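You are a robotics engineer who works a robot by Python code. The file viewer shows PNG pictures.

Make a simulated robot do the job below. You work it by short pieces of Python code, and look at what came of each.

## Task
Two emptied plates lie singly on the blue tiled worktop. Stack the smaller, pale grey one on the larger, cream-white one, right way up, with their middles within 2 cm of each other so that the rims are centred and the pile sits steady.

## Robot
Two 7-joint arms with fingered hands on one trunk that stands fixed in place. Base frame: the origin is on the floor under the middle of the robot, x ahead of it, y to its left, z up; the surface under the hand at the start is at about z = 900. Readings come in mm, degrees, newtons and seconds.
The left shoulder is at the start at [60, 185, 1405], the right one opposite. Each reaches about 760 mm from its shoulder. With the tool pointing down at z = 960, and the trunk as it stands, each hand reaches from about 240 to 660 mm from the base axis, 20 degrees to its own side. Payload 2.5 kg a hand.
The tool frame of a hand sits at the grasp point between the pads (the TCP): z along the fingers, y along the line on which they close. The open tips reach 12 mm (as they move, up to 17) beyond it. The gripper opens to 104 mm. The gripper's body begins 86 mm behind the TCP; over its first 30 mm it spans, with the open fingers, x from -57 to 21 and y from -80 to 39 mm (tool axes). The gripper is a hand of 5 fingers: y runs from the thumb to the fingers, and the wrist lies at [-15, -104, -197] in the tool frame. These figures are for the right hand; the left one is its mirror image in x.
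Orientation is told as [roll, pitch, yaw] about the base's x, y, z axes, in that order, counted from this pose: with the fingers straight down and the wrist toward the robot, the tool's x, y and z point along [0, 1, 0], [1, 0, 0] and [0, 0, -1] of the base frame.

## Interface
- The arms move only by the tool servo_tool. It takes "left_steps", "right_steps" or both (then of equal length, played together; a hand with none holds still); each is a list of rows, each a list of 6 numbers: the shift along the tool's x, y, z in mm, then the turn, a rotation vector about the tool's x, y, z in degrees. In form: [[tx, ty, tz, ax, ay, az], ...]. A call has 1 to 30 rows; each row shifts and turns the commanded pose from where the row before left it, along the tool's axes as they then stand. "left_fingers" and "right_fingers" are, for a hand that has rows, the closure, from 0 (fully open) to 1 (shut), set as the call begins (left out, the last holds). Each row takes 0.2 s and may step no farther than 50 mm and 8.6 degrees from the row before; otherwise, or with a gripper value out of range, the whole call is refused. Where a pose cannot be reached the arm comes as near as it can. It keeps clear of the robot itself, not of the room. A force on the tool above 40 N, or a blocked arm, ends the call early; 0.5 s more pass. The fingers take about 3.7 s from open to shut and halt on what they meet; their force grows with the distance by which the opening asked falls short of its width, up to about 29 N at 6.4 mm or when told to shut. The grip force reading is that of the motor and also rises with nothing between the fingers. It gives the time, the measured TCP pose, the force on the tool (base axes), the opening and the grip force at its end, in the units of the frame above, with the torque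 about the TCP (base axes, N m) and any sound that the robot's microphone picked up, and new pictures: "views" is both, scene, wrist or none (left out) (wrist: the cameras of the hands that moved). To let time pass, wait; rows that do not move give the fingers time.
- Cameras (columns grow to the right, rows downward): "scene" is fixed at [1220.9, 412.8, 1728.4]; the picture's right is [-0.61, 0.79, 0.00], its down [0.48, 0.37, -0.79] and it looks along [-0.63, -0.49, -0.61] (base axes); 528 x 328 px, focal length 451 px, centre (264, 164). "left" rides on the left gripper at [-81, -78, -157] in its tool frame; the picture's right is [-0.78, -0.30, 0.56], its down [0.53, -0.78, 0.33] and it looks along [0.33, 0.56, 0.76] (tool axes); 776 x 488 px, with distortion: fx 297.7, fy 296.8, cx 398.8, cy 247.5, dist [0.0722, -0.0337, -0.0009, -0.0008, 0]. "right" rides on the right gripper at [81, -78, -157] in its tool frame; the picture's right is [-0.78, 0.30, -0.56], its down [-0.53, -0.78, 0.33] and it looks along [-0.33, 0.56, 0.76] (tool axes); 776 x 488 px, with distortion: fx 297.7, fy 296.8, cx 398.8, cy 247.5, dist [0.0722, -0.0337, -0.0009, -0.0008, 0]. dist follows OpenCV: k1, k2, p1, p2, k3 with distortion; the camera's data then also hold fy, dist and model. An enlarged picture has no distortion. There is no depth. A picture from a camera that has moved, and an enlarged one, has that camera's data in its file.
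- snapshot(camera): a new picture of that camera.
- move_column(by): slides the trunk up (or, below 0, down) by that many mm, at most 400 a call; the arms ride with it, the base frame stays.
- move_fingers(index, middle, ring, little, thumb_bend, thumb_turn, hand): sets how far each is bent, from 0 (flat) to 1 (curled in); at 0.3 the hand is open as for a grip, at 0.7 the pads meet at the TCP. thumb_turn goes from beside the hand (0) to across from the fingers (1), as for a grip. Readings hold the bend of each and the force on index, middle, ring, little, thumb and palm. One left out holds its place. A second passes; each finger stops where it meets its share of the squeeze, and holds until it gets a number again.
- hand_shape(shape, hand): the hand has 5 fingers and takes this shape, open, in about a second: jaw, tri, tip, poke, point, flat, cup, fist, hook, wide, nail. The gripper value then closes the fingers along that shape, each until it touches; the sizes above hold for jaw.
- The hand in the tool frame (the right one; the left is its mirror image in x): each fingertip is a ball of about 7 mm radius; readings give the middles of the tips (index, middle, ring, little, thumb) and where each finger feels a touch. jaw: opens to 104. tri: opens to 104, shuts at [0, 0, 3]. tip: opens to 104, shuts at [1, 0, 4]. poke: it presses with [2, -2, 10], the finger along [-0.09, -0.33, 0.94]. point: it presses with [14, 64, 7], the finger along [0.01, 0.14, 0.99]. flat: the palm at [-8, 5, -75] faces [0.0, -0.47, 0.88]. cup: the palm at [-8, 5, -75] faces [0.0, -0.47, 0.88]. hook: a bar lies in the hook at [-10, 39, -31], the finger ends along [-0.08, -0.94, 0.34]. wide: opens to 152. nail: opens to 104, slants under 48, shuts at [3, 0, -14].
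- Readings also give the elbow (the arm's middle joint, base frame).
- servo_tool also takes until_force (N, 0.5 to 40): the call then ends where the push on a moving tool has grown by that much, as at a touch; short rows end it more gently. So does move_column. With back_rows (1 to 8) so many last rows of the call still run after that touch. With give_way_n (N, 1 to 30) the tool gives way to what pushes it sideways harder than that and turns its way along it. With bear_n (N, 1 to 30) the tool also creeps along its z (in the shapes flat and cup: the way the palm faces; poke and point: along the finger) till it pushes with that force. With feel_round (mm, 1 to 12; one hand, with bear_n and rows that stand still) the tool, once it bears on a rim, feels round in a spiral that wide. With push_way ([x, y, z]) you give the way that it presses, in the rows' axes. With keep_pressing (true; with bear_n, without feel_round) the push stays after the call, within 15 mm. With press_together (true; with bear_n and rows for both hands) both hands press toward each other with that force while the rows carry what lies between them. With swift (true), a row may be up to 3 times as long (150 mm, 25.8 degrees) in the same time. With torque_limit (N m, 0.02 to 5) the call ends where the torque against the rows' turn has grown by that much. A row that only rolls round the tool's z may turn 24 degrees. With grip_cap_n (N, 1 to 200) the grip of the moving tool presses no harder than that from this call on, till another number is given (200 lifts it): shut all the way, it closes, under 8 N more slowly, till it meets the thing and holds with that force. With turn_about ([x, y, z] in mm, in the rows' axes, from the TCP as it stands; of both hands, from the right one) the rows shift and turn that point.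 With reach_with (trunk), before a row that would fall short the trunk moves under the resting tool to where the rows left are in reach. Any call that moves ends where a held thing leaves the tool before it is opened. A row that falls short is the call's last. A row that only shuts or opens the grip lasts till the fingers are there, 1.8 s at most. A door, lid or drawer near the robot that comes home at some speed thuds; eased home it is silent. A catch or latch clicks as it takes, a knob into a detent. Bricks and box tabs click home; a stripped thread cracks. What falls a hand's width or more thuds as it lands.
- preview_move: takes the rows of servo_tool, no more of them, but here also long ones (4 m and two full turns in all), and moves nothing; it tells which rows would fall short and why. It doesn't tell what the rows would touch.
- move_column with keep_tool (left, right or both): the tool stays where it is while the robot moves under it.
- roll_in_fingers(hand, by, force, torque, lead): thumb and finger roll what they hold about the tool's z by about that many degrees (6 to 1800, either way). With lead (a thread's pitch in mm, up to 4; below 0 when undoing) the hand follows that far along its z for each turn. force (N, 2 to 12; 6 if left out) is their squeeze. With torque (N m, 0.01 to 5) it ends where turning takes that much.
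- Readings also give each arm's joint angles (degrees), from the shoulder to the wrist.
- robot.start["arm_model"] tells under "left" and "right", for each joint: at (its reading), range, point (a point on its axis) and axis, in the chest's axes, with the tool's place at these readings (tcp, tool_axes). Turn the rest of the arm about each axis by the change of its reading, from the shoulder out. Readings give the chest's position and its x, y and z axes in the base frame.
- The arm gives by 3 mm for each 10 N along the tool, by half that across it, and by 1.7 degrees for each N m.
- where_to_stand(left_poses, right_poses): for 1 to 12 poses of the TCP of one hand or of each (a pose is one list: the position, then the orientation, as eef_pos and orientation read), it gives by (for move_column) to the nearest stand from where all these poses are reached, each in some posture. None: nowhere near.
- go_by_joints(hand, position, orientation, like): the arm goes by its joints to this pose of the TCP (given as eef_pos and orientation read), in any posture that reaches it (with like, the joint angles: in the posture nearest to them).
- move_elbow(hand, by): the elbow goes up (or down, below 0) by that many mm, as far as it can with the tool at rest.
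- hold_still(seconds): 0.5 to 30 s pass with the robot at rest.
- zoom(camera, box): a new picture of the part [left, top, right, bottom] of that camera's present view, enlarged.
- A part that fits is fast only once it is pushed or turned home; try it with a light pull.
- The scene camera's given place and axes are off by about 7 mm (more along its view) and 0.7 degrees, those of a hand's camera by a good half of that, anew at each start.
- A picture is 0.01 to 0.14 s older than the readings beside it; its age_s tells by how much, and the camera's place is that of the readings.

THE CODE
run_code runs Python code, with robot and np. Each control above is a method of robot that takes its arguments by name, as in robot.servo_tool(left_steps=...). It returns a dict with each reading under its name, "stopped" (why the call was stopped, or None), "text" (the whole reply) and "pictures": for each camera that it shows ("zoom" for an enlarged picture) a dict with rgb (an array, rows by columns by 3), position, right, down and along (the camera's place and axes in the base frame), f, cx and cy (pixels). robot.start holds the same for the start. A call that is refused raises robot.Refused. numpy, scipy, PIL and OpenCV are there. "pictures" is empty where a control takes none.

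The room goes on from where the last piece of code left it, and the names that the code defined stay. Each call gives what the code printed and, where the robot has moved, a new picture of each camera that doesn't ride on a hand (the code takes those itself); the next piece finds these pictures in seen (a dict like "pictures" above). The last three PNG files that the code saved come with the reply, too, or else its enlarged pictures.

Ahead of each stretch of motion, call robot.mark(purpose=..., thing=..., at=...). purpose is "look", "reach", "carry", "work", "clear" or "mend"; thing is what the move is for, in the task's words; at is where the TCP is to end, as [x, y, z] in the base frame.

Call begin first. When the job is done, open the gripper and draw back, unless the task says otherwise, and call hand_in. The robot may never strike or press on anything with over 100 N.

Request:
begin()

```text
The code runs in /workdir/runs/start0.
time_s: 0.0
left_eef_pos: [530.8, 29.3, 1268.0]
left_orientation: [0.0, 0.1, 0.0]
left_force: [-0.7, -0.2, 0.4]
left_torque: [-0.01, 0.01, -0.01]
left_opening: 103.5
left_finger_force: 0.0
left_shape: jaw
left_bend: [0.3, 0.3, 0.3, 0.3, 0.3, 0.97]
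left_finger forces: [0.0, 0.0, 0.0, 0.0, 0.1, 0.1]
left_fingertips: [[-5.5, 58.3, 3.5], [11.1, 59.4, 3.4], [28.4, 59.5, -0.2], [44.1, 57.3, -19.1], [-0.6, -59.2, 2.3]]
left_joint angles: [74.2, 16.6, -55.5, 91.9, 39.6, -100.4, 54.3]
left_elbow: [321.2, 246.0, 1344.8]
right_eef_pos: [308.1, -368.5, 1093.0]
right_orientation: [0.0, -0.1, 0.1]
right_force: [0.1, 0.0, 0.2]
right_torque: [-0.02, -0.01, 0.0]
right_opening: 103.5
right_finger_force: 0.1
right_shape: jaw
right_bend: [0.3, 0.3, 0.3, 0.3, 0.3, 0.97]
right_finger forces: [0.0, 0.0, 0.0, 0.1, 0.0, 0.1]
right_fingertips: [[6.0, 57.6, 3.7], [-11.1, 59.0, 3.9], [-27.7, 59.0, 0.9], [-42.6, 56.7, -19.0], [-0.5, -58.8, 2.3]]
right_joint angles: [-2.9, 117.2, -51.1, 127.4, -14.1, -17.3, 120.2]
right_elbow: [78.8, -430.9, 1512.7]
trunk travel left (down, up): [-800.0, 140.0]
chest position: [0.1, -0.3, 1404.6]
chest axes: [[1.0, 0.0, 0.0], [0.0, 1.0, 0.0], [0.0, 0.0, 1.0]]
at 0 s; pictures: scene
```

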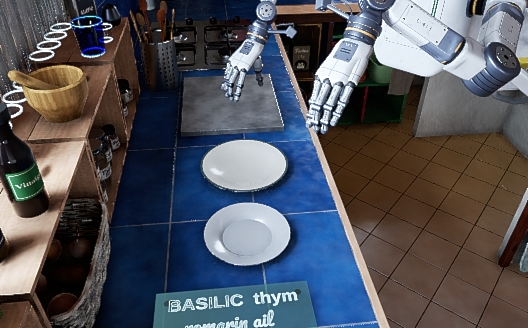

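```python
from PIL import Image
print(robot.start.keys())
s=robot.start['pictures']['scene']
print({k:v for k,v in s.items() if k!='rgb'})
z=robot.zoom(camera='scene',box=[180,125,320,275])
zz=z['pictures']['zoom']; print({k:v for k,v in zz.items() if k!='rgb'}, zz['rgb'].shape)
Image.fromarray(zz['rgb']).save('z1.png')
l=robot.snapshot(camera='left')['pictures']['left']; Image.fromarray(l['rgb']).save('l.png')
r=robot.snapshot(camera='right')['pictures']['right']; Image.fromarray(r['rgb']).save('r.png')
print({k:v for k,v in l.items() if k!='rgb'})
print(robot.start['arm_model'])
```

```text
dict_keys(['stopped', 'text', 'time_s', 'left_eef_pos', 'left_orientation', 'left_force', 'left_torque', 'left_opening', 'left_finger_force', 'left_shape', 'left_bend', 'left_finger forces', 'left_fingertips', 'left_joint angles', 'left_elbow', 'right_eef_pos', 'right_orientation', 'right_force', 'right_torque', 'right_opening', 'right_finger_force', 'right_shape', 'right_bend', 'right_finger forces', 'right_fingertips', 'right_joint angles', 'right_elbow', 'trunk travel left (down, up)', 'chest position', 'chest axes', 'pictures', 'arm_model'])
{'position': array([1220.9,  412.8, 1728.4]), 'right': array([-0.615 ,  0.7885,  0.    ]), 'down': array([ 0.4796,  0.374 , -0.7938]), 'along': array([-0.626 , -0.4882, -0.6082]), 'f': 450.6, 'cx': 264.0, 'cy': 164.0, 'age_s': 0.126}
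{'position': array([1220.9,  412.8, 1728.4]), 'right': array([-0.615 ,  0.7885,  0.    ]), 'down': array([ 0.4796,  0.374 , -0.7938]), 'along': array([-0.626 , -0.4882, -0.6082]), 'f': 985.3, 'cx': 294.6, 'cy': 85.3, 'age_s': 0.126} (328, 528, 3)
{'position': array([ 453.2,  -51.9, 1427.6]), 'right': array([-0.2962, -0.7765, -0.5561]), 'down': array([-0.7768,  0.5347, -0.3328]), 'along': array([ 0.5558,  0.3334, -0.7616]), 'f': 297.7, 'cx': 398.8, 'cy': 247.5, 'fy': 296.8, 'dist': array([ 0.0722, -0.0337, -0.0009, -0.0008,  0.    ]), 'model': 'radial', 'age_s': 0.031}
{'left': {'at': [74.21, 16.59, -55.46, 91.92, 39.61, -100.43, 54.31], 'range': [[-66.0, 170.0], [-23.0, 147.0], [-147.0, 147.0], [2.0, 144.0], [-164.0, 164.0], [-115.0, 115.0], [-172.0, 172.0]], 'point': [[60.0, 126.2, 0.0], [60.0, 185.0, 0.0], [134.7, 208.1, -21.1], [316.6, 246.3, -60.8], [364.4, 185.0, -24.9], [426.1, 43.8, 61.7], [459.2, 43.8, 17.8]], 'axis': [[0.0, -1.0, 0.0], [0.2722, 0.0, 0.9622], [-0.9222, -0.2856, 0.2608], [-0.0684, -0.5433, -0.8367], [-0.3495, 0.7986, -0.49], [-0.6485, -0.5837, -0.4887], [-0.6018, -0.0001, 0.7986]], 'slides': [False, False, False, False, False, False, False], 'tcp': [530.6, 28.9, -135.5], 'tool_axes': [[-0.0003, 1.0, -0.0001], [1.0, 0.0003, 0.0], [0.0, -0.0001, -1.0]]}, 'right': {'at': [-2.93, 117.22, -51.14, 127.41, -14.05, -17.25, 120.17], 'range': [[-66.0, 170.0], [-23.0, 147.0], [-147.0, 147.0], [2.0, 144.0], [-164.0, 164.0], [-115.0, 115.0], [-172.0, 172.0]], 'point': [[60.0, -126.2, 0.0], [60.0, -185.0, 0.0], [61.9, -257.0, 37.0], [78.1, -432.2, 108.9], [123.6, -429.3, 36.4], [204.1, -383.8, -114.3], [237.2, -383.7, -158.2]], 'axis': [[0.0, -1.0, 0.0], [-0.9987, 0.0, 0.0511], [0.0234, -0.8893, 0.4568], [0.8061, 0.287, 0.5175], [0.4554, 0.2574, -0.8523], [0.6903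, 0.5024, 0.5206], [0.6017, 0.001, -0.7987]], 'slides': [False, False, False, False, False, False, False], 'tcp': [308.5, -368.5, -311.5], 'tool_axes': [[-0.0005, 1.0, 0.0009], [1.0, 0.0005, -0.0002], [-0.0002, 0.0009, -1.0]]}}
at 0 s; pictures: z1.png, l.png, r.png
```

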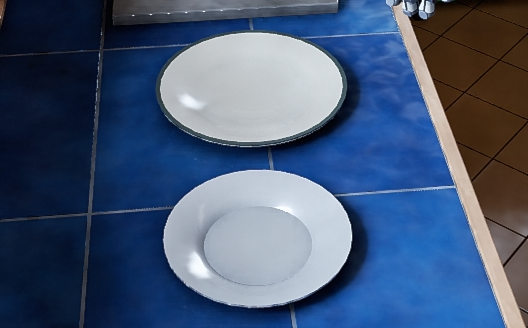

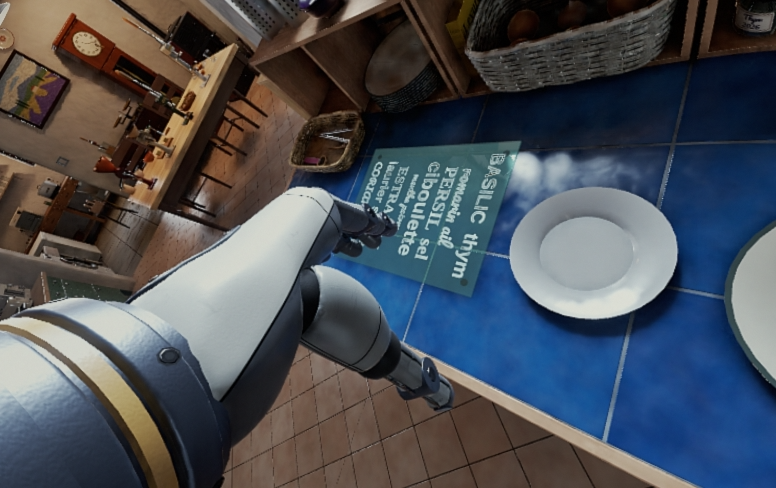

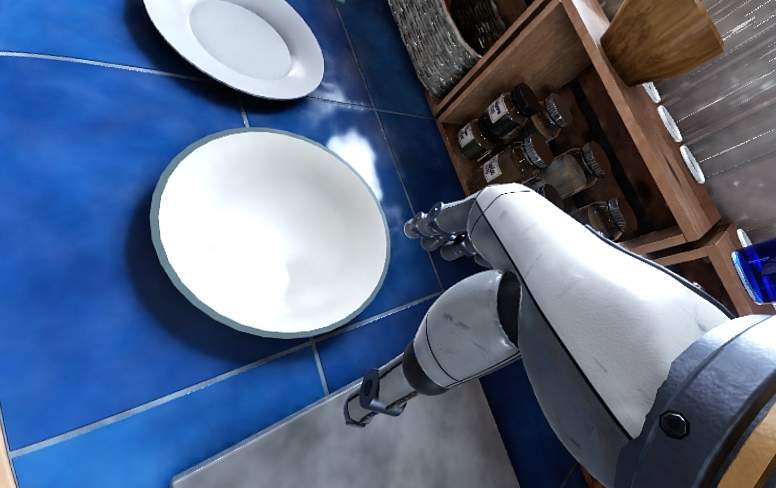

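```python
def zoom(cam,box,name=None):
    p=robot.zoom(camera=cam,box=box)['pictures']['zoom']
    if name: Image.fromarray(p['rgb']).save(name)
    return p
gs=zoom('scene',[193,198,303,271],'gs.png')
gl=zoom('left',[480,175,710,330],'gl.png')
gr=zoom('right',[130,0,340,125],'gr.png')
for p in (gs,gl,gr): print({k:v for k,v in p.items() if k!='rgb'},p['rgb'].shape)
```

```text
{'position': array([1220.9,  412.8, 1728.4]), 'right': array([-0.615 ,  0.7885,  0.    ]), 'down': array([ 0.4796,  0.374 , -0.7938]), 'along': array([-0.626 , -0.4882, -0.6082]), 'f': 2024.6, 'cx': 335.9, 'cy': -152.8, 'age_s': 0.126} (328, 528, 3)
{'position': array([ 453.2,  -51.9, 1427.6]), 'right': array([-0.2962, -0.7765, -0.5561]), 'down': array([-0.7768,  0.5347, -0.3328]), 'along': array([ 0.5558,  0.3334, -0.7616]), 'f': 941.6, 'cx': -214.6, 'cy': 227.8, 'age_s': 0.031} (487, 776, 3)
{'position': array([ 231.3, -288.9, 1250.7]), 'right': array([ 0.2976, -0.7755,  0.5568]), 'down': array([-0.7766, -0.5358, -0.3312]), 'along': array([ 0.5552, -0.3338, -0.7617]), 'f': 1143.5, 'cx': 993.5, 'cy': 930.1, 'age_s': 0.039} (487, 776, 3)
at 0 s; pictures: gs.png, gl.png, gr.png
```

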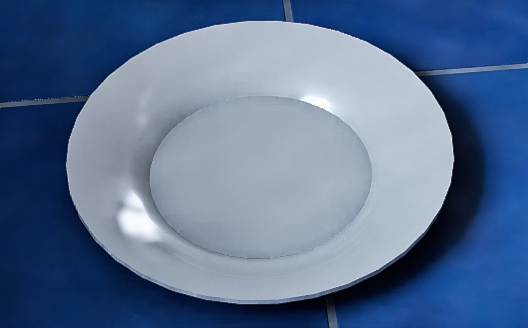

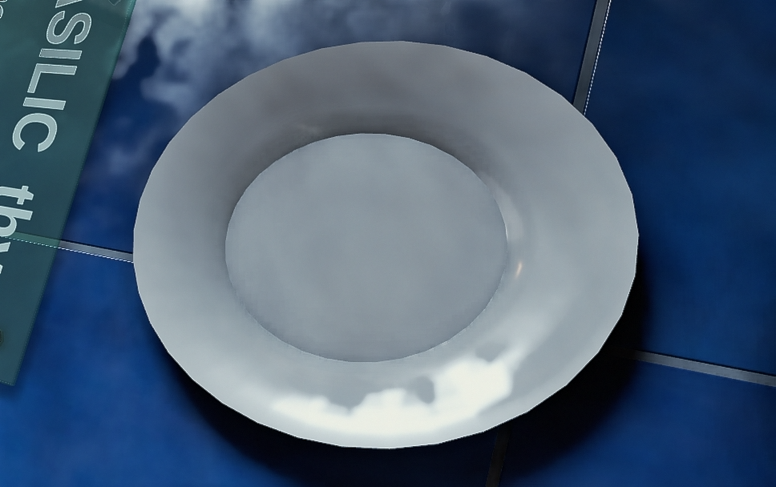

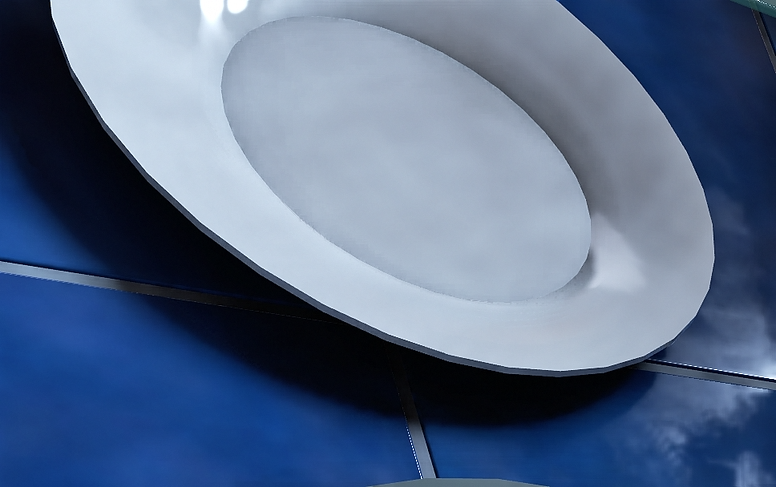

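```python
cs=zoom('scene',[190,130,300,203],'cs.png')
cr=zoom('right',[110,110,430,350],'cr.png')
cl=zoom('left',[560,200,776,460],'cl.png')
for p in (cs,cr,cl): print({k:v for k,v in p.items() if k!='rgb'},p['rgb'].shape)
```

```text
{'position': array([1220.9,  412.8, 1728.4]), 'right': array([-0.615 ,  0.7885,  0.    ]), 'down': array([ 0.4796,  0.374 , -0.7938]), 'along': array([-0.626 , -0.4882, -0.6082]), 'f': 2024.6, 'cx': 349.4, 'cy': 152.8, 'age_s': 0.126} (328, 528, 3)
{'position': array([ 231.3, -288.9, 1250.7]), 'right': array([ 0.2976, -0.7755,  0.5568]), 'down': array([-0.7766, -0.5358, -0.3312]), 'along': array([ 0.5552, -0.3338, -0.7617]), 'f': 610.1, 'cx': 640.6, 'cy': 278.2, 'age_s': 0.039} (487, 776, 3)
{'position': array([ 453.2,  -51.9, 1427.6]), 'right': array([-0.2962, -0.7765, -0.5561]), 'down': array([-0.7768,  0.5347, -0.3328]), 'along': array([ 0.5558,  0.3334, -0.7616]), 'f': 555.7, 'cx': -111.4, 'cy': 87.0, 'age_s': 0.031} (487, 776, 3)
at 0 s; pictures: cs.png, cr.png, cl.png
```

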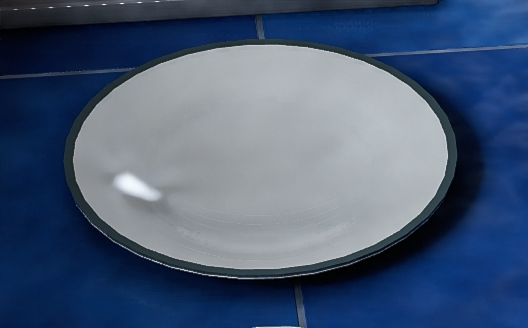

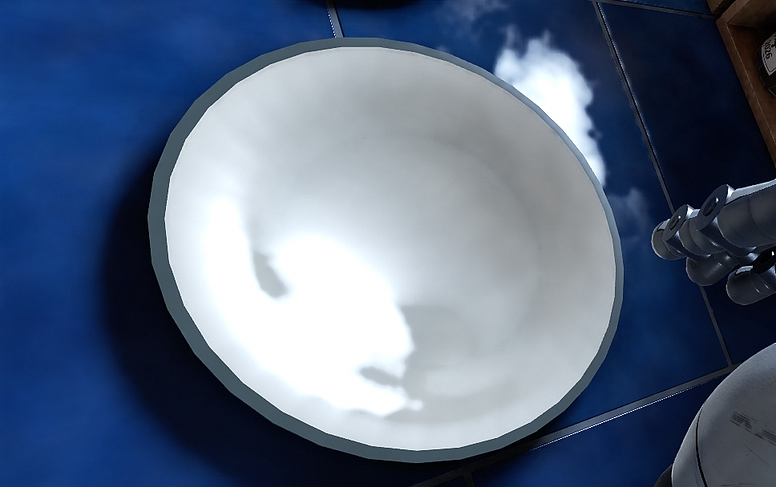

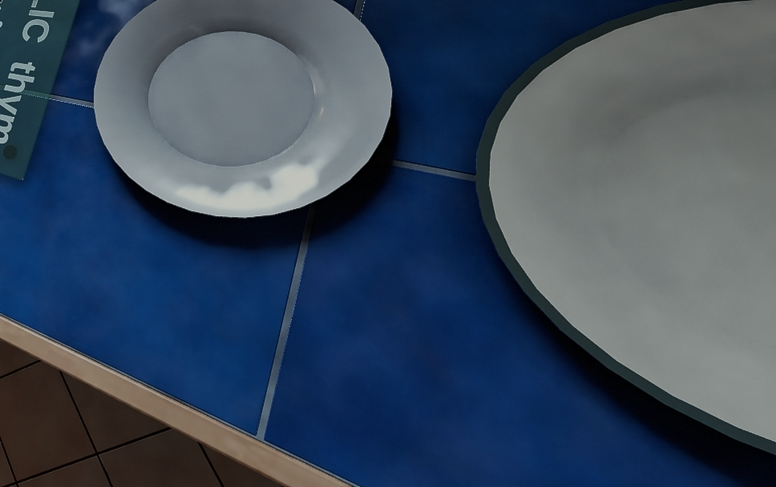

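```python
import cv2
from scipy.optimize import least_squares
from scipy.ndimage import map_coordinates, gaussian_filter
def ray(p,uv):
    uv=np.atleast_2d(np.array(uv,float))
    if 'dist' in p:
        K=np.array([[p['f'],0,p['cx']],[0,p.get('fy',p['f']),p['cy']],[0,0,1]])
        n=cv2.undistortPoints(uv.reshape(-1,1,2),K,np.array(p['dist'])).reshape(-1,2)
    else:
        n=np.c_[(uv[:,0]-p['cx'])/p['f'],(uv[:,1]-p['cy'])/p['f']]
    return n[:,:1]*np.array(p['right'])+n[:,1:]*np.array(p['down'])+np.array(p['along'])
def onz(p,uv,z):
    d=ray(p,uv); o=np.array(p['position']); t=(z-o[2])/d[:,2]
    return o+d*t[:,None]
def proj(p,X):
    X=np.atleast_2d(X)-np.array(p['position'])
    c=np.c_[X@np.array(p['right']),X@np.array(p['down']),X@np.array(p['along'])]
    if 'dist' in p:
        K=np.array([[p['f'],0,p['cx']],[0,p.get('fy',p['f']),p['cy']],[0,0,1]])
        return cv2.projectPoints(c.reshape(-1,1,3),np.zeros(3),np.zeros(3),K,np.array(p['dist']))[0].reshape(-1,2)
    return np.c_[p['cx']+p['f']*c[:,0]/c[:,2],p['cy']+p['f']*c[:,1]/c[:,2]]
def fitc(P):
    A=np.c_[2*P[:,0],2*P[:,1],np.ones(len(P))]; b=(P[:,:2]**2).sum(1)
    x=np.linalg.lstsq(A,b,rcond=None)[0]; r=np.sqrt(x[2]+x[0]**2+x[1]**2)
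    return x[0],x[1],r,np.std(np.hypot(P[:,0]-x[0],P[:,1]-x[1])-r)
pts={
'g_rim':{'s':(gs,[(67,160),(76,120),(103,82),(148,47),(205,27),(265,20),(328,28),(383,50),(424,84),(448,124),(454,160),(440,208),(408,249),(358,279),(268,300),(200,294),(140,272),(94,235)]),
 'l':(gl,[(133,250),(141,193),(172,134),(220,92),(283,60),(385,41),(470,52),(540,83),(598,131),(632,200),(638,240),(625,312),(580,374),(500,427),(390,448),(310,440),(240,414),(165,350)]),
 'r':(gr,[(51,5),(70,68),(102,120),(147,173),(200,222),(265,268),(330,306),(390,335),(447,355),(502,366),(557,370),(604,367),(646,356),(697,315),(714,255),(706,205),(680,147),(636,79),(570,12)])},
'g_well':{'s':(gs,[(150,180),(163,139),(200,110),(262,96),(320,108),(358,137),(372,175),(360,214),(325,243),(262,258),(200,246),(163,215)]),
 'l':(gl,[(225,247),(238,198),(280,156),(325,138),(370,133),(430,143),(480,176),(507,236),(495,287),(450,334),(365,362),(300,350),(245,305)]),
 'r':(gr,[(221,85),(232,47),(270,22),(320,16),(400,32),(480,76),(545,132),(580,186),(591,232),(580,270),(540,297),(490,302),(420,286),(340,243),(270,184),(232,128)])},
'c_in':{'s':(cs,[(73,160),(85,120),(120,84),(180,57),(265,44),(340,53),(400,80),(436,115),(448,155),(432,200),(390,236),(330,260),(255,269),(180,259),(120,231),(85,197)]),
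 'r':(cr,[(165,220),(172,170),(203,115),(260,70),(340,47),(420,52),(500,87),(570,148),(606,212),(616,270),(603,332),(560,398),(497,436),(420,450),(330,433),(260,395),(205,338),(175,279)]),
 'l':(cl,[(489,170),(496,132),(515,98),(550,65),(600,39),(660,18),(720,9),(493,215),(512,254),(540,292),(578,329),(625,366),(680,398),(740,427)])},
'c_out':{'s':(cs,[(64,160),(78,116),(118,78),(180,51),(265,39),(342,48),(405,75),(444,113),(457,155),(440,203),(396,241),(332,268),(255,277),(178,266),(114,237),(77,200)]),
 'r':(cr,[(148,220),(156,168),(191,105),(255,60),(340,38),(424,45),(506,82),(577,146),(613,210),(624,270),(610,337),(566,406),(500,448),(420,463),(326,447),(250,408),(192,349),(160,285)]),
 'l':(cl,[(476,170),(484,128),(505,92),(545,58),(596,31),(658,10),(480,219),(500,260),(530,300),(570,338),(618,376),(674,409),(736,440)])}}
for n,d in pts.items():
    print(n)
    for z in (900,910,920,930,940):
        print(' ',z,[ (k,np.round(fitc(onz(p,uv,z)),1).tolist()) for k,(p,uv) in d.items()])
    def res(x):
        return np.concatenate([np.hypot(*(onz(p,uv,x[2])[:,:2]-x[:2]).T)-x[3] for p,uv in d.values()])
    o=least_squares(res,[*fitc(onz(*d['s'],920))[:2],920,100]); print(' fit',o.x.round(1),np.std(o.fun))
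```

```text
g_rim
  900 [('s', [615.2, -113.5, 108.2, 0.5]), ('l', [633.0, -114.8, 109.0, 0.5]), ('r', [652.1, -100.7, 112.9, 0.6])]
  910 [('s', [622.5, -107.1, 106.9, 0.5]), ('l', [629.6, -113.6, 107.0, 0.5]), ('r', [640.1, -106.1, 109.6, 0.6])]
  920 [('s', [629.8, -100.8, 105.6, 0.5]), ('l', [626.2, -112.4, 104.9, 0.5]), ('r', [628.1, -111.4, 106.4, 0.5])]
  930 [('s', [637.1, -94.4, 104.3, 0.4]), ('l', [622.8, -111.2, 102.8, 0.5]), ('r', [616.1, -116.8, 103.2, 0.5])]
  940 [('s', [644.4, -88.1, 103.0, 0.4]), ('l', [619.4, -110.0, 100.8, 0.5]), ('r', [604.1, -122.2, 100.0, 0.5])]
 fit [ 628.9 -108.6  916.9  106.4] 3.428447466884834
g_well
  900 [('s', [629.1, -101.4, 61.4, 0.5]), ('l', [627.6, -113.2, 61.1, 0.6]), ('r', [630.8, -110.7, 62.1, 0.5])]
  910 [('s', [636.2, -95.2, 60.7, 0.5]), ('l', [624.3, -112.0, 59.9, 0.5]), ('r', [619.4, -115.8, 60.3, 0.5])]
  920 [('s', [643.4, -89.0, 59.9, 0.5]), ('l', [621.0, -110.9, 58.8, 0.5]), ('r', [608.0, -120.9, 58.5, 0.5])]
  930 [('s', [650.5, -82.8, 59.2, 0.5]), ('l', [617.7, -109.7, 57.6, 0.5]), ('r', [596.6, -125.9, 56.8, 0.5])]
  940 [('s', [657.7, -76.6, 58.5, 0.5]), ('l', [614.4, -108.5, 56.5, 0.5]), ('r', [585.3, -131.0, 55.0, 0.5])]
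 fit [ 629.6 -108.8  898.8   61.8] 3.5159877092652203
c_in
  900 [('s', [400.9, -302.2, 125.2, 0.9]), ('r', [427.0, -300.2, 132.0, 0.7]), ('l', [418.8, -305.3, 123.7, 0.5])]
  910 [('s', [410.8, -293.5, 123.6, 0.9]), ('r', [421.4, -299.9, 128.2, 0.6]), ('l', [419.5, -300.5, 121.3, 0.5])]
  920 [('s', [420.7, -284.9, 122.1, 0.9]), ('r', [415.9, -299.5, 124.5, 0.6]), ('l', [420.1, -295.7, 119.0, 0.4])]
  930 [('s', [430.6, -276.3, 120.6, 0.9]), ('r', [410.3, -299.2, 120.7, 0.6]), ('l', [420.8, -290.9, 116.7, 0.4])]
  940 [('s', [440.5, -267.6, 119.1, 0.8]), ('r', [404.7, -298.9, 116.9, 0.6]), ('l', [421.4, -286.1, 114.3, 0.4])]
 fit [ 416.8 -297.   914.3  123.6] 4.311351862443944
c_out
  900 [('s', [401.1, -302.0, 131.6, 0.8]), ('r', [427.1, -300.4, 138.8, 0.8]), ('l', [418.0, -305.2, 130.2, 0.4])]
  910 [('s', [411.0, -293.4, 130.0, 0.8]), ('r', [421.5, -300.0, 134.8, 0.8]), ('l', [418.6, -300.4, 127.8, 0.4])]
  920 [('s', [420.9, -284.7, 128.4, 0.8]), ('r', [415.9, -299.7, 130.8, 0.8]), ('l', [419.3, -295.6, 125.3, 0.4])]
  930 [('s', [430.8, -276.1, 126.8, 0.8]), ('r', [410.3, -299.4, 126.9, 0.8]), ('l', [420.0, -290.8, 122.8, 0.4])]
  940 [('s', [440.6, -267.5, 125.2, 0.7]), ('r', [404.8, -299.0, 122.9, 0.7]), ('l', [420.6, -286.0, 120.4, 0.4])]
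 fit [ 416.7 -297.   914.2  130. ] 4.426023381939669
at 0 s; pictures: none, as the robot has not moved
```

```python
hl=zoom('scene',[285,40,385,140],'hl.png')
hr=zoom('scene',[205,30,290,110],'hr.png')
hc=zoom('right',[320,160,620,440],'hc.png')
```

```text
at 0 s; pictures: hl.png, hr.png, hc.png
```

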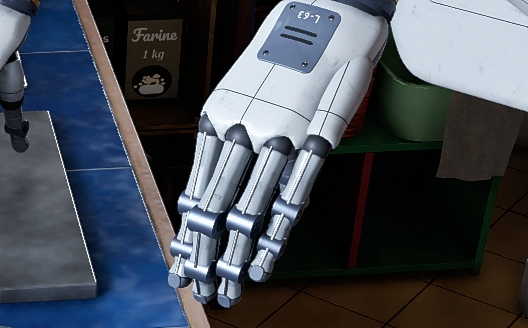

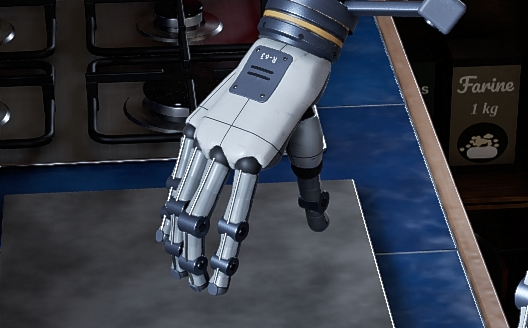

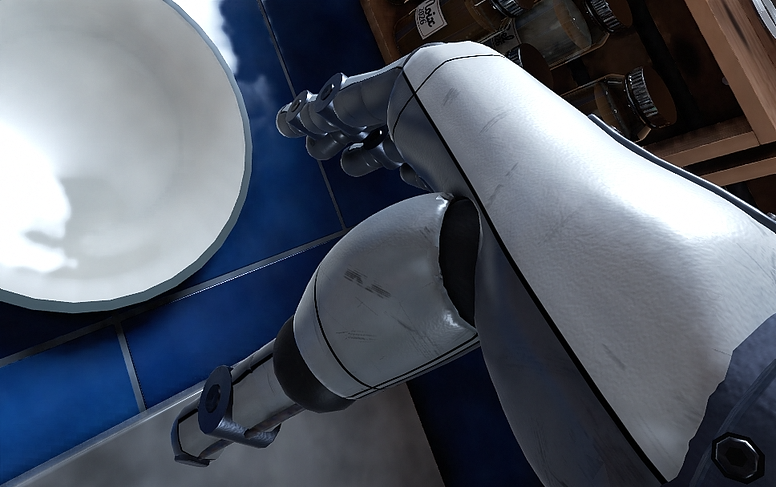

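```python
from scipy.spatial.transform import Rotation as Rot
R0=np.array([[0,1,0],[1,0,0],[0,0,-1.]]).T
def ori2R(o): return Rot.from_euler('xyz',o,degrees=True).as_matrix()@R0
def R2ori(R): return Rot.from_matrix(R@R0.T).as_euler('xyz',degrees=True)
def tri(obs):
    A=np.zeros((3,3));b=np.zeros(3);L=[]
    for p,uv in obs:
        d=ray(p,uv)[0];d/=np.linalg.norm(d);M=np.eye(3)-np.outer(d,d);A+=M;b+=M@p['position'];L.append((M,p['position']))
    X=np.linalg.solve(A,b);return X,[round(float(np.linalg.norm(M@(X-o))),1) for M,o in L]
st=robot.start
Pr=np.array(st['right_eef_pos']);Rr=ori2R(st['right_orientation'])
Pl=np.array(st['left_eef_pos']);Rl=ori2R(st['left_orientation'])
tipsR=Pr+np.array(st['right_fingertips'])@Rr.T
tipsL=Pl+np.array(st['left_fingertips'])@Rl.T
print('hr',proj(hr,tipsR).round(0).tolist());print('hc',proj(hc,tipsR).round(0).tolist());print('hl',proj(hl,tipsL).round(0).tolist())
for n,a,b in [('PIP',(243,231),(328,88)),('DIP',(233,266),(297,104)),('tip',(218,287),(288,122)),('tIP',(326,199),(214,398)),('ttip',(318,222),(192,438)),('tMCP',(308,165),(315,365)),('MCP',(248,165),(415,90))]:
    X,e=tri([(hr,a),(hc,b)]);print(n,((X-Pr)@Rr).round(1),e)
# tile points
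print(tri([(l,(604,442)),(s,(337,210))]))
print('edge',onz(l,[(604,442),(404,345),(700,488)],900).round(0))
print('edge s',onz(s,[(337,210),(379,322),(300,112)],900).round(0))
print('shelf r',onz(r,[(437,118),(465,195)],900).round(0))
print('shelf l',onz(l,[(693,60),(480,95),(360,112)],900).round(0))
print('cross r',onz(r,[(375,110),(442,292),(312,342)],900).round(0),'l',onz(l,[(674,144)],900).round(0),'s',onz(s,[(171,222),(176,148)],900).round(0))
print(tri([(l,(674,144)),(r,(375,110))]))
print('board',onz(l,[(520,142),(472,296),(378,149)],903).round(0))
print('slab',onz(r,[(173,477),(360,385)],920).round(0),onz(s,[(181,131),(284,126)],920).round(0))
print('basket',onz(l,[(490,90),(640,70)],915).round(0),onz(r,[(440,97),(410,55)],915).round(0))
```

```text
hr [[211.0, 276.0], [191.0, 270.0], [173.0, 259.0], [158.0, 227.0], [306.0, 211.0]]
hc [[284.0, 126.0], [315.0, 146.0], [347.0, 164.0], [403.0, 172.0], [195.0, 426.0]]
hl [[170.0, 270.0], [193.0, 280.0], [219.0, 285.0], [247.0, 264.0], [280.0, 193.0]]
PIP [ 20.4  44.9 -36.1] [6.6, 6.6]
DIP [ 17.5  53.6 -11.1] [6.5, 6.5]
tip [ 9.  59.5  6.8] [5.4, 5.4]
tIP [ 13.8 -55.6 -17.5] [6.6, 6.6]
ttip [  1.1 -63.6   9.5] [5.4, 5.4]
tMCP [  7.1 -44.3 -48.1] [6.7, 6.7]
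MCP [ 13.6  26.1 -75.1] [4.1, 4.1]
(array([396.23164695,  14.71020296, 884.96061437]), [4.9, 4.9])
edge [[400.   9. 900.]
 [631. 245. 900.]
 [336. -55. 900.]]
edge s [[ 408.   25.  900.]
 [ 646.  267.  900.]
 [  50. -338.  900.]]
shelf r [[ 824. -418.  900.]
 [ 689. -537.  900.]]
shelf l [[ 814. -407.  900.]
 [1069. -154.  900.]
 [1373.  136.  900.]]
cross r [[ 706. -304.  900.]
 [ 463. -541.  900.]
 [ 308. -384.  900.]] l [[ 707. -300.  900.]] s [[ 711. -290.  900.]
 [ 474. -523.  900.]]
(array([ 710.18609926, -303.19986058,  895.97954032]), [1.4, 1.4])
board [[ 881. -151.  903.]
 [ 650.   75.  903.]
 [1164.  129.  903.]]
slab [[ 175. -328.  920.]
 [ 286. -450.  920.]] [[ 416. -558.  920.]
 [ 185. -311.  920.]]
basket [[1043. -172.  915.]
 [ 847. -348.  915.]] [[ 865. -400.  915.]
 [ 899. -304.  915.]]
at 0 s; pictures: none, as the robot has not moved
```

```python
AM=st['arm_model']
def fk(h,q,cz=1404.6):
    m=AM[h];R=np.eye(3);t=np.zeros(3);P=[]
    for i in range(7):
        a=np.array(m['axis'][i]);a=a/np.linalg.norm(a);p=np.array(m['point'][i])
        P.append(R@p+t)
        Ri=Rot.from_rotvec(a*np.radians(q[i]-m['at'][i])).as_matrix()
        t=R@(p-Ri@p)+t;R=R@Ri
    o=np.array([0,0,cz])
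    return R@np.array(m['tcp'])+t+o,R@np.array(m['tool_axes']).T,np.array(P)+o
def ik(h,P,R,q0,cz,w=0.01):
    rg=np.array(AM[h]['range'])
    def f(q):
        p,r,_=fk(h,q,cz);return np.r_[p-P,300*Rot.from_matrix(r@R.T).as_rotvec(),w*(q-q0)]
    o=least_squares(f,np.clip(q0,rg[:,0]+1,rg[:,1]-1),bounds=(rg[:,0],rg[:,1]))
    return o.x,np.linalg.norm(o.fun[:6])
def uv(az): return np.array([np.cos(np.radians(az)),np.sin(np.radians(az)),0])
def gR(h,az,th,psi):
    o=uv(az);t=np.radians(th);Z=np.array([0,0,1.])
    z=-o*np.sin(t)-Z*np.cos(t);y=o*np.cos(t)-Z*np.sin(t);x=np.cross(y,z)
    return np.c_[x,y,z]@Rot.from_euler('y',psi if h=='right' else -psi,degrees=True).as_matrix()
G=np.array([626.5,-112,0]);C=np.array([417,-298,0])
np.set_printoptions(suppress=True,precision=1,linewidth=160)
for near,half,th,psi in [(182,70,45,8),(182,75,45,8),(182,80,45,8),(182,75,40,8),(182,80,45,12)]:
  print('---',near,half,th,psi)
  PS={}
  for h,sg in (('left',-1),('right',1)):
    az=near+sg*half;R=gR(h,az,th,psi);P=G+91*uv(az)+[0,0,918]
    W=P+R@np.array([-15*sg,-104,-197]);S=np.array([60,-185*sg])
    az2=az-25;R2=gR(h,az2,th,psi);P2=C+91*uv(az2)+[0,0,928]
    PS[h]=[[*P,*R2ori(R)],[*(P+[0,0,50]),*R2ori(R)],[*P2,*R2ori(R2)]]
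    q,e=ik(h,P,R,np.array(AM[h]['at']),1230)
    q2,e2=ik(h,P2,R2,q,1230)
    print(h,P,R2ori(R),'W',W,np.linalg.norm(W[:2]-S).round(),q,round(e,1),'|',q2,round(e2,1))
  print(robot.where_to_stand(left_poses=np.array(PS['left']).tolist(),right_poses=np.array(PS['right']).tolist())['text'])
a=cr['rgb'].astype(float).mean(2);a=gaussian_filter(a,1.5);d=a-gaussian_filter(a,10)
Image.fromarray(np.clip(128+d*25,0,255).astype('uint8')).save('e1.png')
a=cs['rgb'].astype(float).mean(2);a=gaussian_filter(a,1.2);d=a-gaussian_filter(a,8)
Image.fromarray(np.clip(128+d*30,0,255).astype('uint8')).save('e2.png')
a=cl['rgb'].astype(float).mean(2);a=gaussian_filter(a,1.5);d=a-gaussian_filter(a,10)
Image.fromarray(np.clip(128+d*40,0,255).astype('uint8')).save('e3.png')
```

```text
--- 182 70 45 8
left [592.4 -27.6 918. ] [ -8.  45. 112.] W [ 529.6   14.9 1128. ] 500.0 [ 61.3  -7.  -39.6  41.4  30.8 -86.6 148.2] 0.0 | [ 49.3 -20.1 -55.1  64.9  29.6 -97.5 154. ] 0.0
right [ 598.4 -198.5  918. ] [   8.   45. -108.] W [ 538.7 -245.3 1128. ] 483.0 [ 57.3  23.4 -36.1  52.6  46.1 -88.6 124.4] 0.0 | [  -3.7   31.4   29.4  117.4   39.2 -115.   130.6] 0.0
by: None
--- 182 75 45 8
left [599.9 -25.  918. ] [ -8.  45. 107.] W [ 541.1   22.8 1128. ] 508.0 [ 64.7  -7.3 -41.4  34.7  34.8 -83.3 140.8] 0.0 | [ 52.2 -19.7 -55.8  61.1  33.4 -95.1 148.2] 0.0
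right [ 606.  -200.7  918. ] [   8.   45. -103.] W [ 550.7 -252.5 1128. ] 495.0 [ 60.2  20.7 -34.1  44.7  44.5 -87.4 115.2] 0.0 | [  -1.5   32.    29.6  113.9   39.3 -115.   123.8] 0.0
by: None
--- 182 80 45 8
left [607.6 -23.  918. ] [ -8.  45. 102.] W [ 553.1   29.8 1128. ] 517.0 [ 69.6  -9.3 -43.7  23.6  39.7 -78.7 131.9] 0.0 | [ 55.7 -19.7 -57.3  56.5  37.8 -92.3 142.4] 0.0
right [ 613.8 -202.1  918. ] [  8.  45. -98.] W [ 563.2 -258.5 1128. ] 509.0 [ 64.1  17.1 -30.7  34.1  41.3 -85.3 104.9] 0.0 | [   1.    32.6   29.4  110.3   39.3 -115.   117.1] 0.0
by: None
--- 182 75 40 8
left [599.9 -25.  918. ] [ -8.  40. 107.] W [ 546.5    5.1 1132.7] 519.0 [ 70.8 -12.2 -46.2  22.2  36.8 -81.7 139.8] 0.0 | [ 56.4 -22.3 -59.9  56.   35.3 -96.3 150. ] 0.0
right [ 606.  -200.7  918. ] [   8.   40. -103.] W [ 554.9 -234.4 1132.7] 497.0 [ 61.4  18.7 -35.3  43.9  39.7 -89.3 116.6] 0.0 | [  -1.6   37.    23.6  114.5   39.9 -115.   129.4] 0.0
by: None
--- 182 80 45 12
left [607.6 -23.  918. ] [-12.  45. 102.] W [ 540.6   24.6 1125.6] 507.0 [ 64.4  -6.8 -41.9  35.2  33.7 -81.1 138.6] 0.0 | [ 52.2 -19.2 -56.3  61.4  32.1 -92.9 145.7] 0.0
right [ 613.8 -202.1  918. ] [ 12.  45. -98.] W [ 550.3 -254.3 1125.6] 495.0 [ 60.   21.  -34.4  44.4  44.5 -84.4 112.5] 0.0 | [  -1.1   30.7   30.4  113.7   37.1 -113.   119.3] 0.0
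by: None
at 0 s; pictures: scene, e1.png, e2.png, e3.png
```

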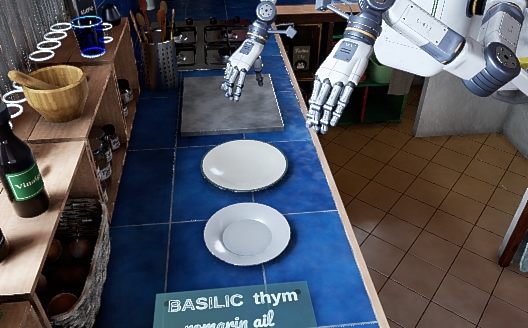

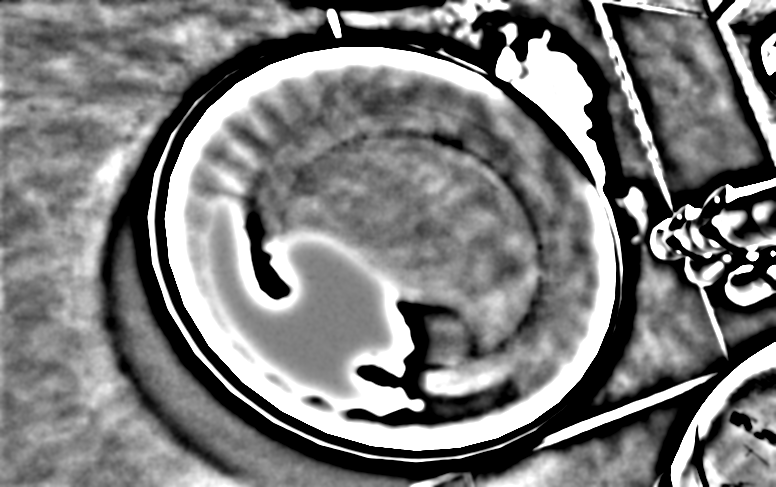

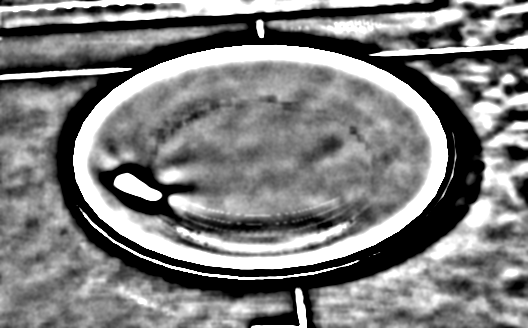

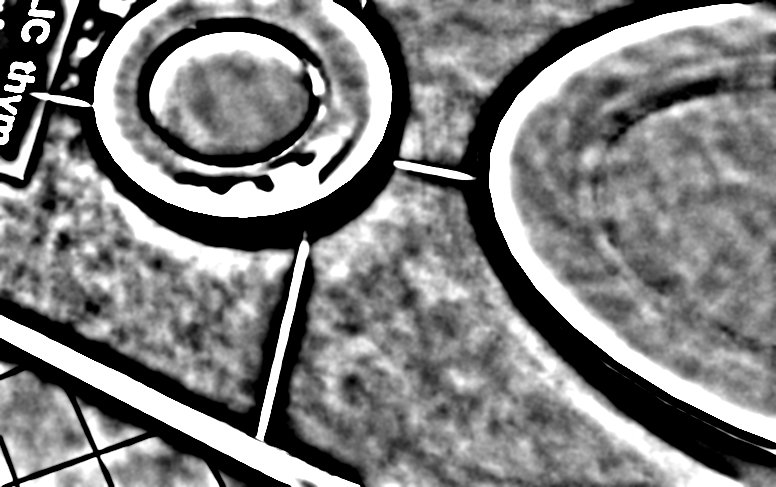

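```python
cw=[(cr,[(257,200),(290,172),(330,146),(380,135),(445,140),(495,170),(525,205),(540,250),(536,300),(515,337),(475,356),(252,230),(268,282),(375,375)]),
(cs,[(155,150),(168,133),(200,112),(240,101),(290,102),(330,114),(355,131),(370,160),(340,203),(270,216),(210,211)]),
(cl,[(620,128),(660,102),(700,91),(750,84),(597,190),(608,235),(655,285),(740,335)])]
for z in (900,904,908,912): print(z,[np.round(fitc(onz(p,u,z)),1).tolist() for p,u in cw])
def ws(h,P,R): return robot.where_to_stand(**{h+'_poses':[[float(v) for v in (*P,*R2ori(R))]]})['text']
for h,azs in (('left',(70,85,100,112,125,140)),('right',(210,225,240,252,265,280))):
    for az in azs:
        R=gR(h,az,45,10)
        print(h,az,'G',ws(h,G+91*uv(az)+[0,0,918],R),'C',ws(h,C+91*uv(az)+[0,0,928],R))
```

```text
900 [[411.0, -297.1, 80.9, 3.0], [408.0, -295.3, 68.3, 3.2], [418.7, -302.4, 75.8, 0.6]]
904 [[408.9, -297.0, 79.9, 3.0], [412.0, -291.9, 68.0, 3.1], [419.0, -300.5, 75.2, 0.6]]
908 [[406.9, -297.0, 79.0, 3.0], [415.9, -288.5, 67.7, 3.1], [419.2, -298.6, 74.7, 0.6]]
912 [[404.8, -296.9, 78.1, 2.9], [419.8, -285.1, 67.3, 3.1], [419.5, -296.7, 74.1, 0.6]]
left 70 G by: None C by: -200.0
left 85 G by: None C by: -200.0
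left 100 G by: None C by: -200.0
left 112 G by: -300.0 C by: -200.0
left 125 G by: -300.0 C by: -200.0
left 140 G by: -300.0 C by: None
right 210 G by: -200.0 C by: 0.0
right 225 G by: -300.0 C by: 0.0
right 240 G by: -300.0 C by: 0.0
right 252 G by: -300.0 C by: -100.0
right 265 G by: None C by: -100.0
right 280 G by: None C by: -200.0
at 0 s; pictures: scene
```

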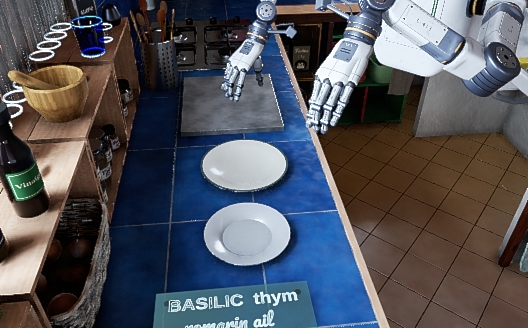

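```python
def row(P0,R0_,P1,R1):
    return [float(v) for v in np.r_[R0_.T@(P1-P0),Rot.from_matrix(R0_.T@R1).as_rotvec(degrees=True)]]
cur={'left':(Pl,Rl),'right':(Pr,Rr)}
for dz in (180,250):
  for h,az in (('left',112),('left',104),('right',252),('right',262)):
    R=gR(h,az,45,10);P=G+91*uv(az)+[0,0,918+dz]
    R2=gR(h,az-20,45,10);P2=C+91*uv(az-20)+[0,0,928+dz]
    o=robot.preview_move(**{h+'_steps':[row(*cur[h],P,R),row(P,R,P2,R2)]})
    print(dz,h,az,o['text'])
print(o.keys())
```

```text
180 left 112 every row is in reach
left fingertips at the last pose, as now bent (base frame): [[419.0, -168.0, 1066.0], [403.0, -170.0, 1063.0], [385.0, -170.0, 1063.0], [367.0, -161.0, 1076.0], [416.0, -251.0, 1149.0]]
180 left 104 every row is in reach
left fingertips at the last pose, as now bent (base frame): [[437.0, -169.0, 1066.0], [421.0, -169.0, 1063.0], [403.0, -166.0, 1063.0], [386.0, -155.0, 1076.0], [422.0, -251.0, 1149.0]]
180 right 252 every row is in reach
right fingertips at the last pose, as now bent (base frame): [[342.0, -405.0, 1066.0], [330.0, -393.0, 1062.0], [316.0, -383.0, 1063.0], [296.0, -380.0, 1076.0], [388.0, -336.0, 1148.0]]
180 right 262 every row is in reach
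right fingertips at the last pose, as now bent (base frame): [[362.0, -416.0, 1066.0], [348.0, -407.0, 1062.0], [332.0, -399.0, 1063.0], [312.0, -399.0, 1076.0], [395.0, -341.0, 1148.0]]
250 left 112 every row is in reach
left fingertips at the last pose, as now bent (base frame): [[419.0, -168.0, 1136.0], [403.0, -170.0, 1133.0], [385.0, -170.0, 1133.0], [367.0, -161.0, 1146.0], [416.0, -251.0, 1219.0]]
250 left 104 every row is in reach
left fingertips at the last pose, as now bent (base frame): [[437.0, -169.0, 1136.0], [421.0, -169.0, 1133.0], [403.0, -166.0, 1133.0], [386.0, -155.0, 1146.0], [422.0, -251.0, 1219.0]]
250 right 252 every row is in reach
right fingertips at the last pose, as now bent (base frame): [[342.0, -405.0, 1136.0], [330.0, -393.0, 1132.0], [316.0, -383.0, 1133.0], [296.0, -380.0, 1146.0], [389.0, -336.0, 1218.0]]
250 right 262 every row is in reach
right fingertips at the last pose, as now bent (base frame): [[362.0, -416.0, 1136.0], [348.0, -407.0, 1132.0], [332.0, -399.0, 1133.0], [312.0, -400.0, 1146.0], [396.0, -341.0, 1218.0]]
dict_keys(['stopped', 'text', 'every row is in reach', 'right fingertips at the last pose, as now bent (base frame)', 'pictures'])
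at 0 s; pictures: scene
```

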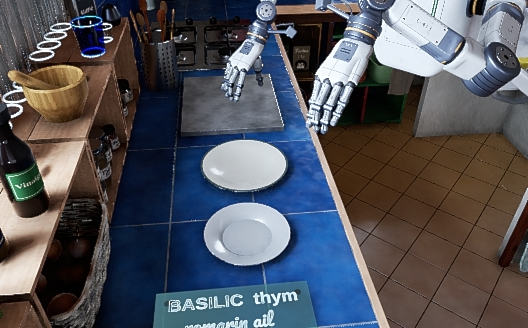

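```python
tz=zoom('scene',[330,0,528,125],'tz.png')
from scipy.spatial.transform import Slerp
TH,PSI=45,12
AZ={'left':105,'right':261}
def gp(h,cen,r,z,rot=0,th=None,psi=None):
    az=AZ[h]+rot
    return np.array([cen[0],cen[1],0])+r*uv(az)+[0,0,z],gR(h,az,TH if th is None else th,PSI if psi is None else psi)
for dz in (130,150,170,190):
    rows={}
    for h in AZ:
        W=[cur[h],gp(h,G,108,960+dz),gp(h,G,108,925+dz),gp(h,G,86,925+dz),gp(h,G,91,917+dz),gp(h,G,91,975+dz),gp(h,C,91,975+dz,-22),gp(h,C,91,925+dz,-22),gp(h,C,125,950+dz,-22),gp(h,C,160,1020+dz,-22)]
        rows[h+'_steps']=[row(*W[i],*W[i+1]) for i in range(len(W)-1)]
    print(dz,robot.preview_move(**rows)['text'][:300])
u=[(290,172),(330,146),(380,135),(445,140),(495,170),(525,205),(540,250),(536,300),(515,337),(475,356)]
for z in (900,904,908,912): print(z,np.round(fitc(onz(cr,u,z)),1))
```

```text
130 every row is in reach
left fingertips at the last pose, as now bent (base frame): [[448.0, -101.0, 1109.0], [431.0, -101.0, 1105.0], [414.0, -98.0, 1104.0], [397.0, -87.0, 1117.0], [432.0, -182.0, 1191.0]]
right fingertips at the last pose, as now bent (base frame): [[320.0, -473.0, 1108.0], [307.0,
150 every row is in reach
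left fingertips at the last pose, as now bent (base frame): [[448.0, -101.0, 1129.0], [431.0, -101.0, 1125.0], [414.0, -98.0, 1124.0], [397.0, -87.0, 1137.0], [432.0, -182.0, 1211.0]]
right fingertips at the last pose, as now bent (base frame): [[320.0, -473.0, 1128.0], [307.0,
170 every row is in reach
left fingertips at the last pose, as now bent (base frame): [[448.0, -101.0, 1149.0], [431.0, -101.0, 1145.0], [414.0, -98.0, 1144.0], [397.0, -87.0, 1157.0], [432.0, -182.0, 1231.0]]
right fingertips at the last pose, as now bent (base frame): [[320.0, -473.0, 1148.0], [307.0,
190 every row is in reach
left fingertips at the last pose, as now bent (base frame): [[448.0, -101.0, 1169.0], [431.0, -101.0, 1165.0], [414.0, -98.0, 1164.0], [397.0, -87.0, 1177.0], [432.0, -182.0, 1251.0]]
right fingertips at the last pose, as now bent (base frame): [[320.0, -473.0, 1168.0], [307.0,
900 [ 415.  -299.5   78.1    1.7]
904 [ 412.9 -299.3   77.2    1.7]
908 [ 410.8 -299.2   76.4    1.6]
912 [ 408.7 -299.1   75.5    1.6]
at 0 s; pictures: scene, tz.png
```

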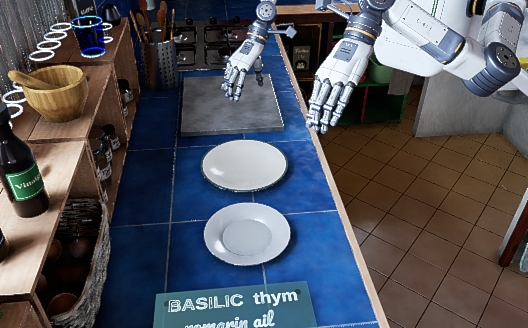

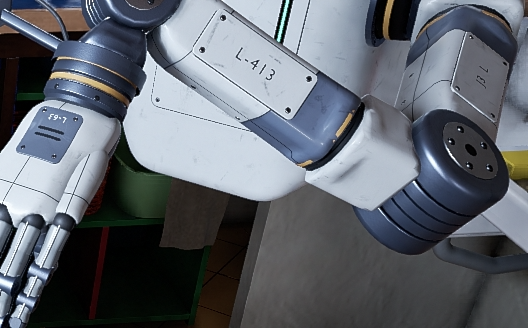

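```python
def pose(o,h): return np.array(o[h+'_eef_pos'],float),ori2R(o[h+'_orientation'])
def tips(o,h):
    P,R=pose(o,h);return P+np.array(o[h+'_fingertips'])@R.T
def ease(n):
    t=np.arange(1,n+1)/n;return t*t*(3-2*t)
def interp(A,B,ts):
    sl=Slerp([0,1],Rot.from_matrix([A[1],B[1]]))
    return [(A[0]+(B[0]-A[0])*t,sl(min(1,max(0,t))).as_matrix()) for t in ts]
def torows(A,W):
    W=[A]+list(W);return [row(*W[i],*W[i+1]) for i in range(len(W)-1)]
def show(o,cen=G):
    print('stopped',o['stopped'],'t',o['time_s'],'chest',o.get('chest position'))
    for h in ('left','right'):
        T=tips(o,h);d=T[:,:2]-cen[:2]
        print(h,o[h+'_eef_pos'],o[h+'_orientation'],'F',o[h+'_force'],'T',o[h+'_torque'],'open',o[h+'_opening'],'grip',o[h+'_finger_force'],'ff',o[h+'_finger forces'],'bend',o[h+'_bend'])
        print('   tips r',np.hypot(*d.T),'az',np.degrees(np.arctan2(d[:,1],d[:,0]))%360,'z',T[:,2])
        print('   tool tips',o[h+'_fingertips'],'q',o[h+'_joint angles'],'elbow',o[h+'_elbow'])
    for k in o:
        if k not in st and k!='pictures': print('  ',k,o[k])
for px in [(170,195),(280,198)]:
    d=ray(tz,px)[0];print([ (tz['position']+d*(x-tz['position'][0])/d[0]).round() for x in (100,180)])
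DZ=170
tg={h:gp(h,G,112,968+DZ) for h in AZ}
rows={h+'_steps':torows(cur[h],interp(cur[h],tg[h],ease(22))) for h in AZ}
print([np.linalg.norm(np.array(v)[:,3:],axis=1).max() for v in rows.values()])
pv=robot.preview_move(**rows);print(pv['text'][:60])
if 'every row is in reach' in pv['text']:
    robot.mark(purpose='reach',thing='smaller, pale grey plate',at=[float(v) for v in gp('right',G,91,918)[0]])
    o=robot.servo_tool(**rows,left_fingers=0.77,right_fingers=0.77,views='wrist')
    show(o)
    l1,r1=o['pictures']['left'],o['pictures']['right']
    Image.fromarray(l1['rgb']).save('l.png');Image.fromarray(r1['rgb']).save('r.png')
```

```text
[array([ 100.,  -12., 1165.]), array([ 180.,   18., 1205.])]
[array([ 100.,  101., 1196.]), array([ 180.,  123., 1234.])]
[np.float64(7.907298281399173), np.float64(7.5556759996182565)]
every row is in reach
left fingertips at the last pose, as n
stopped None t 5.4 chest [0.2, -0.2, 1404.2]
left [597.8, -3.2, 1139.9] [-12.5, 45.0, 104.7] F [-0.2, 0.0, -0.1] T [-0.04, 0.02, -0.01] open 23.6 grip 0.1 ff [0.1, 0.0, 0.1, 0.0, 0.0, 0.0] bend [0.61, 0.61, 0.61, 0.61, 0.61, 1.0]
   tips r [124.3 122.5 125.5 137.5  96.4] az [101.7 109.5 116.8 123.5 104.7] z [1124.2 1123.  1121.5 1125.7 1151.8]
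   tool tips [[-5.8, 19.3, 4.2], [10.9, 18.7, 2.9], [26.7, 20.2, 0.0], [42.6, 22.5, -11.9], [0.5, -19.8, 2.9]] q [63.8, 0.3, -43.4, 52.7, 36.9, -92.4, 146.7] elbow [309.1, 175.0, 1298.5]
right [609.1, -223.6, 1137.7] [12.0, 44.9, -99.2] F [-0.6, -0.4, 1.0] T [-0.01, 0.04, 0.01] open 23.5 grip 0.1 ff [0.0, 0.0, 0.0, 0.0, 0.2, 0.1] bend [0.61, 0.61, 0.61, 0.61, 0.61, 1.0]
   tips r [125.  122.9 125.  137.9  96.8] az [264.2 256.3 249.1 242.3 261.6] z [1122.7 1120.1 1119.6 1124.5 1150.1]
   tool tips [[6.1, 19.0, 3.6], [-11.3, 19.2, 3.5], [-26.8, 19.5, 0.6], [-42.8, 22.0, -12.4], [0.1, -20.2, 2.7]] q [61.2, 23.5, -28.5, 50.3, 41.9, -92.8, 112.5] elbow [288.5, -282.6, 1300.2]
   left joints allow a turn about the tool's z of [200.0, -30.0]
   right joints allow a turn about the tool's z of [10.0, -90.0]
at 5 s; pictures: scene, l.png, r.png
```

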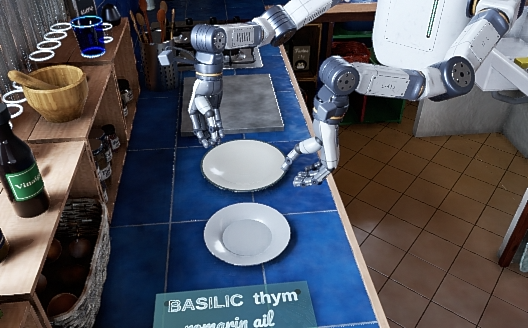

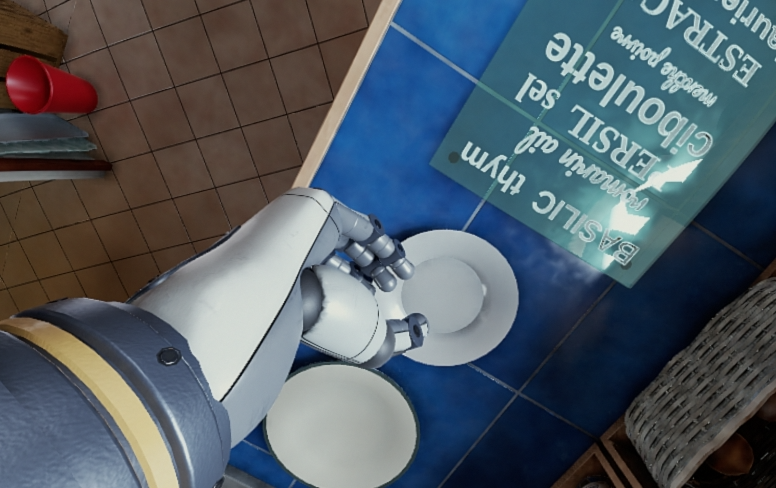

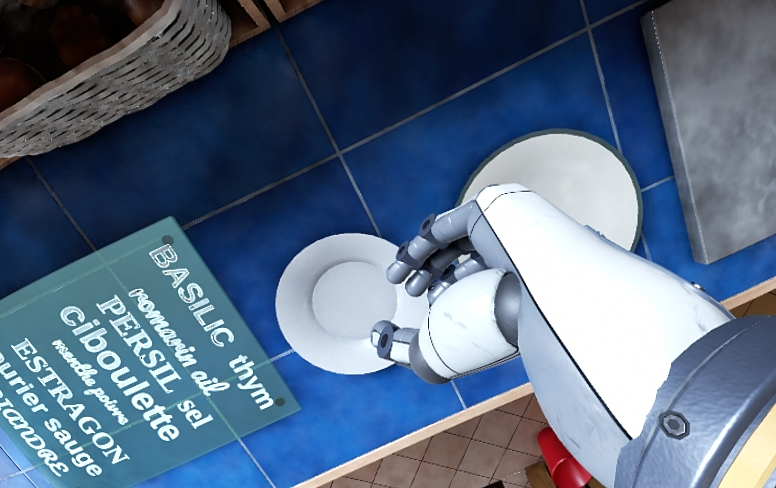

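```python
o1=o
hl1=zoom('scene',[280,135,350,195],'hl.png')
gl1=zoom('left',[320,195,540,380],'gl.png')
gr1=zoom('right',[260,195,500,385],'gr.png')
cl1=zoom('left',[240,350,440,488])
cr1=zoom('right',[440,115,660,270])
hr1=zoom('scene',[175,90,245,155])
print(proj(hl1,tips(o,'left')),proj(gl1,tips(o,'left')),proj(gr1,tips(o,'right')))
```

```text
[[148.9 240.3]
 [158.5 216.7]
 [173.7 196.8]
 [206.9 167.4]
 [ 90.  157.2]] [[311.5 206.7]
 [260.  239.5]
 [207.3 261.2]
 [131.8 273.1]
 [337.9 358.5]] [[426.2 211.5]
 [477.  243.4]
 [526.7 267.8]
 [604.  278.5]
 [397.5 362.4]]
at 5 s; pictures: hl.png, gl.png, gr.png
```

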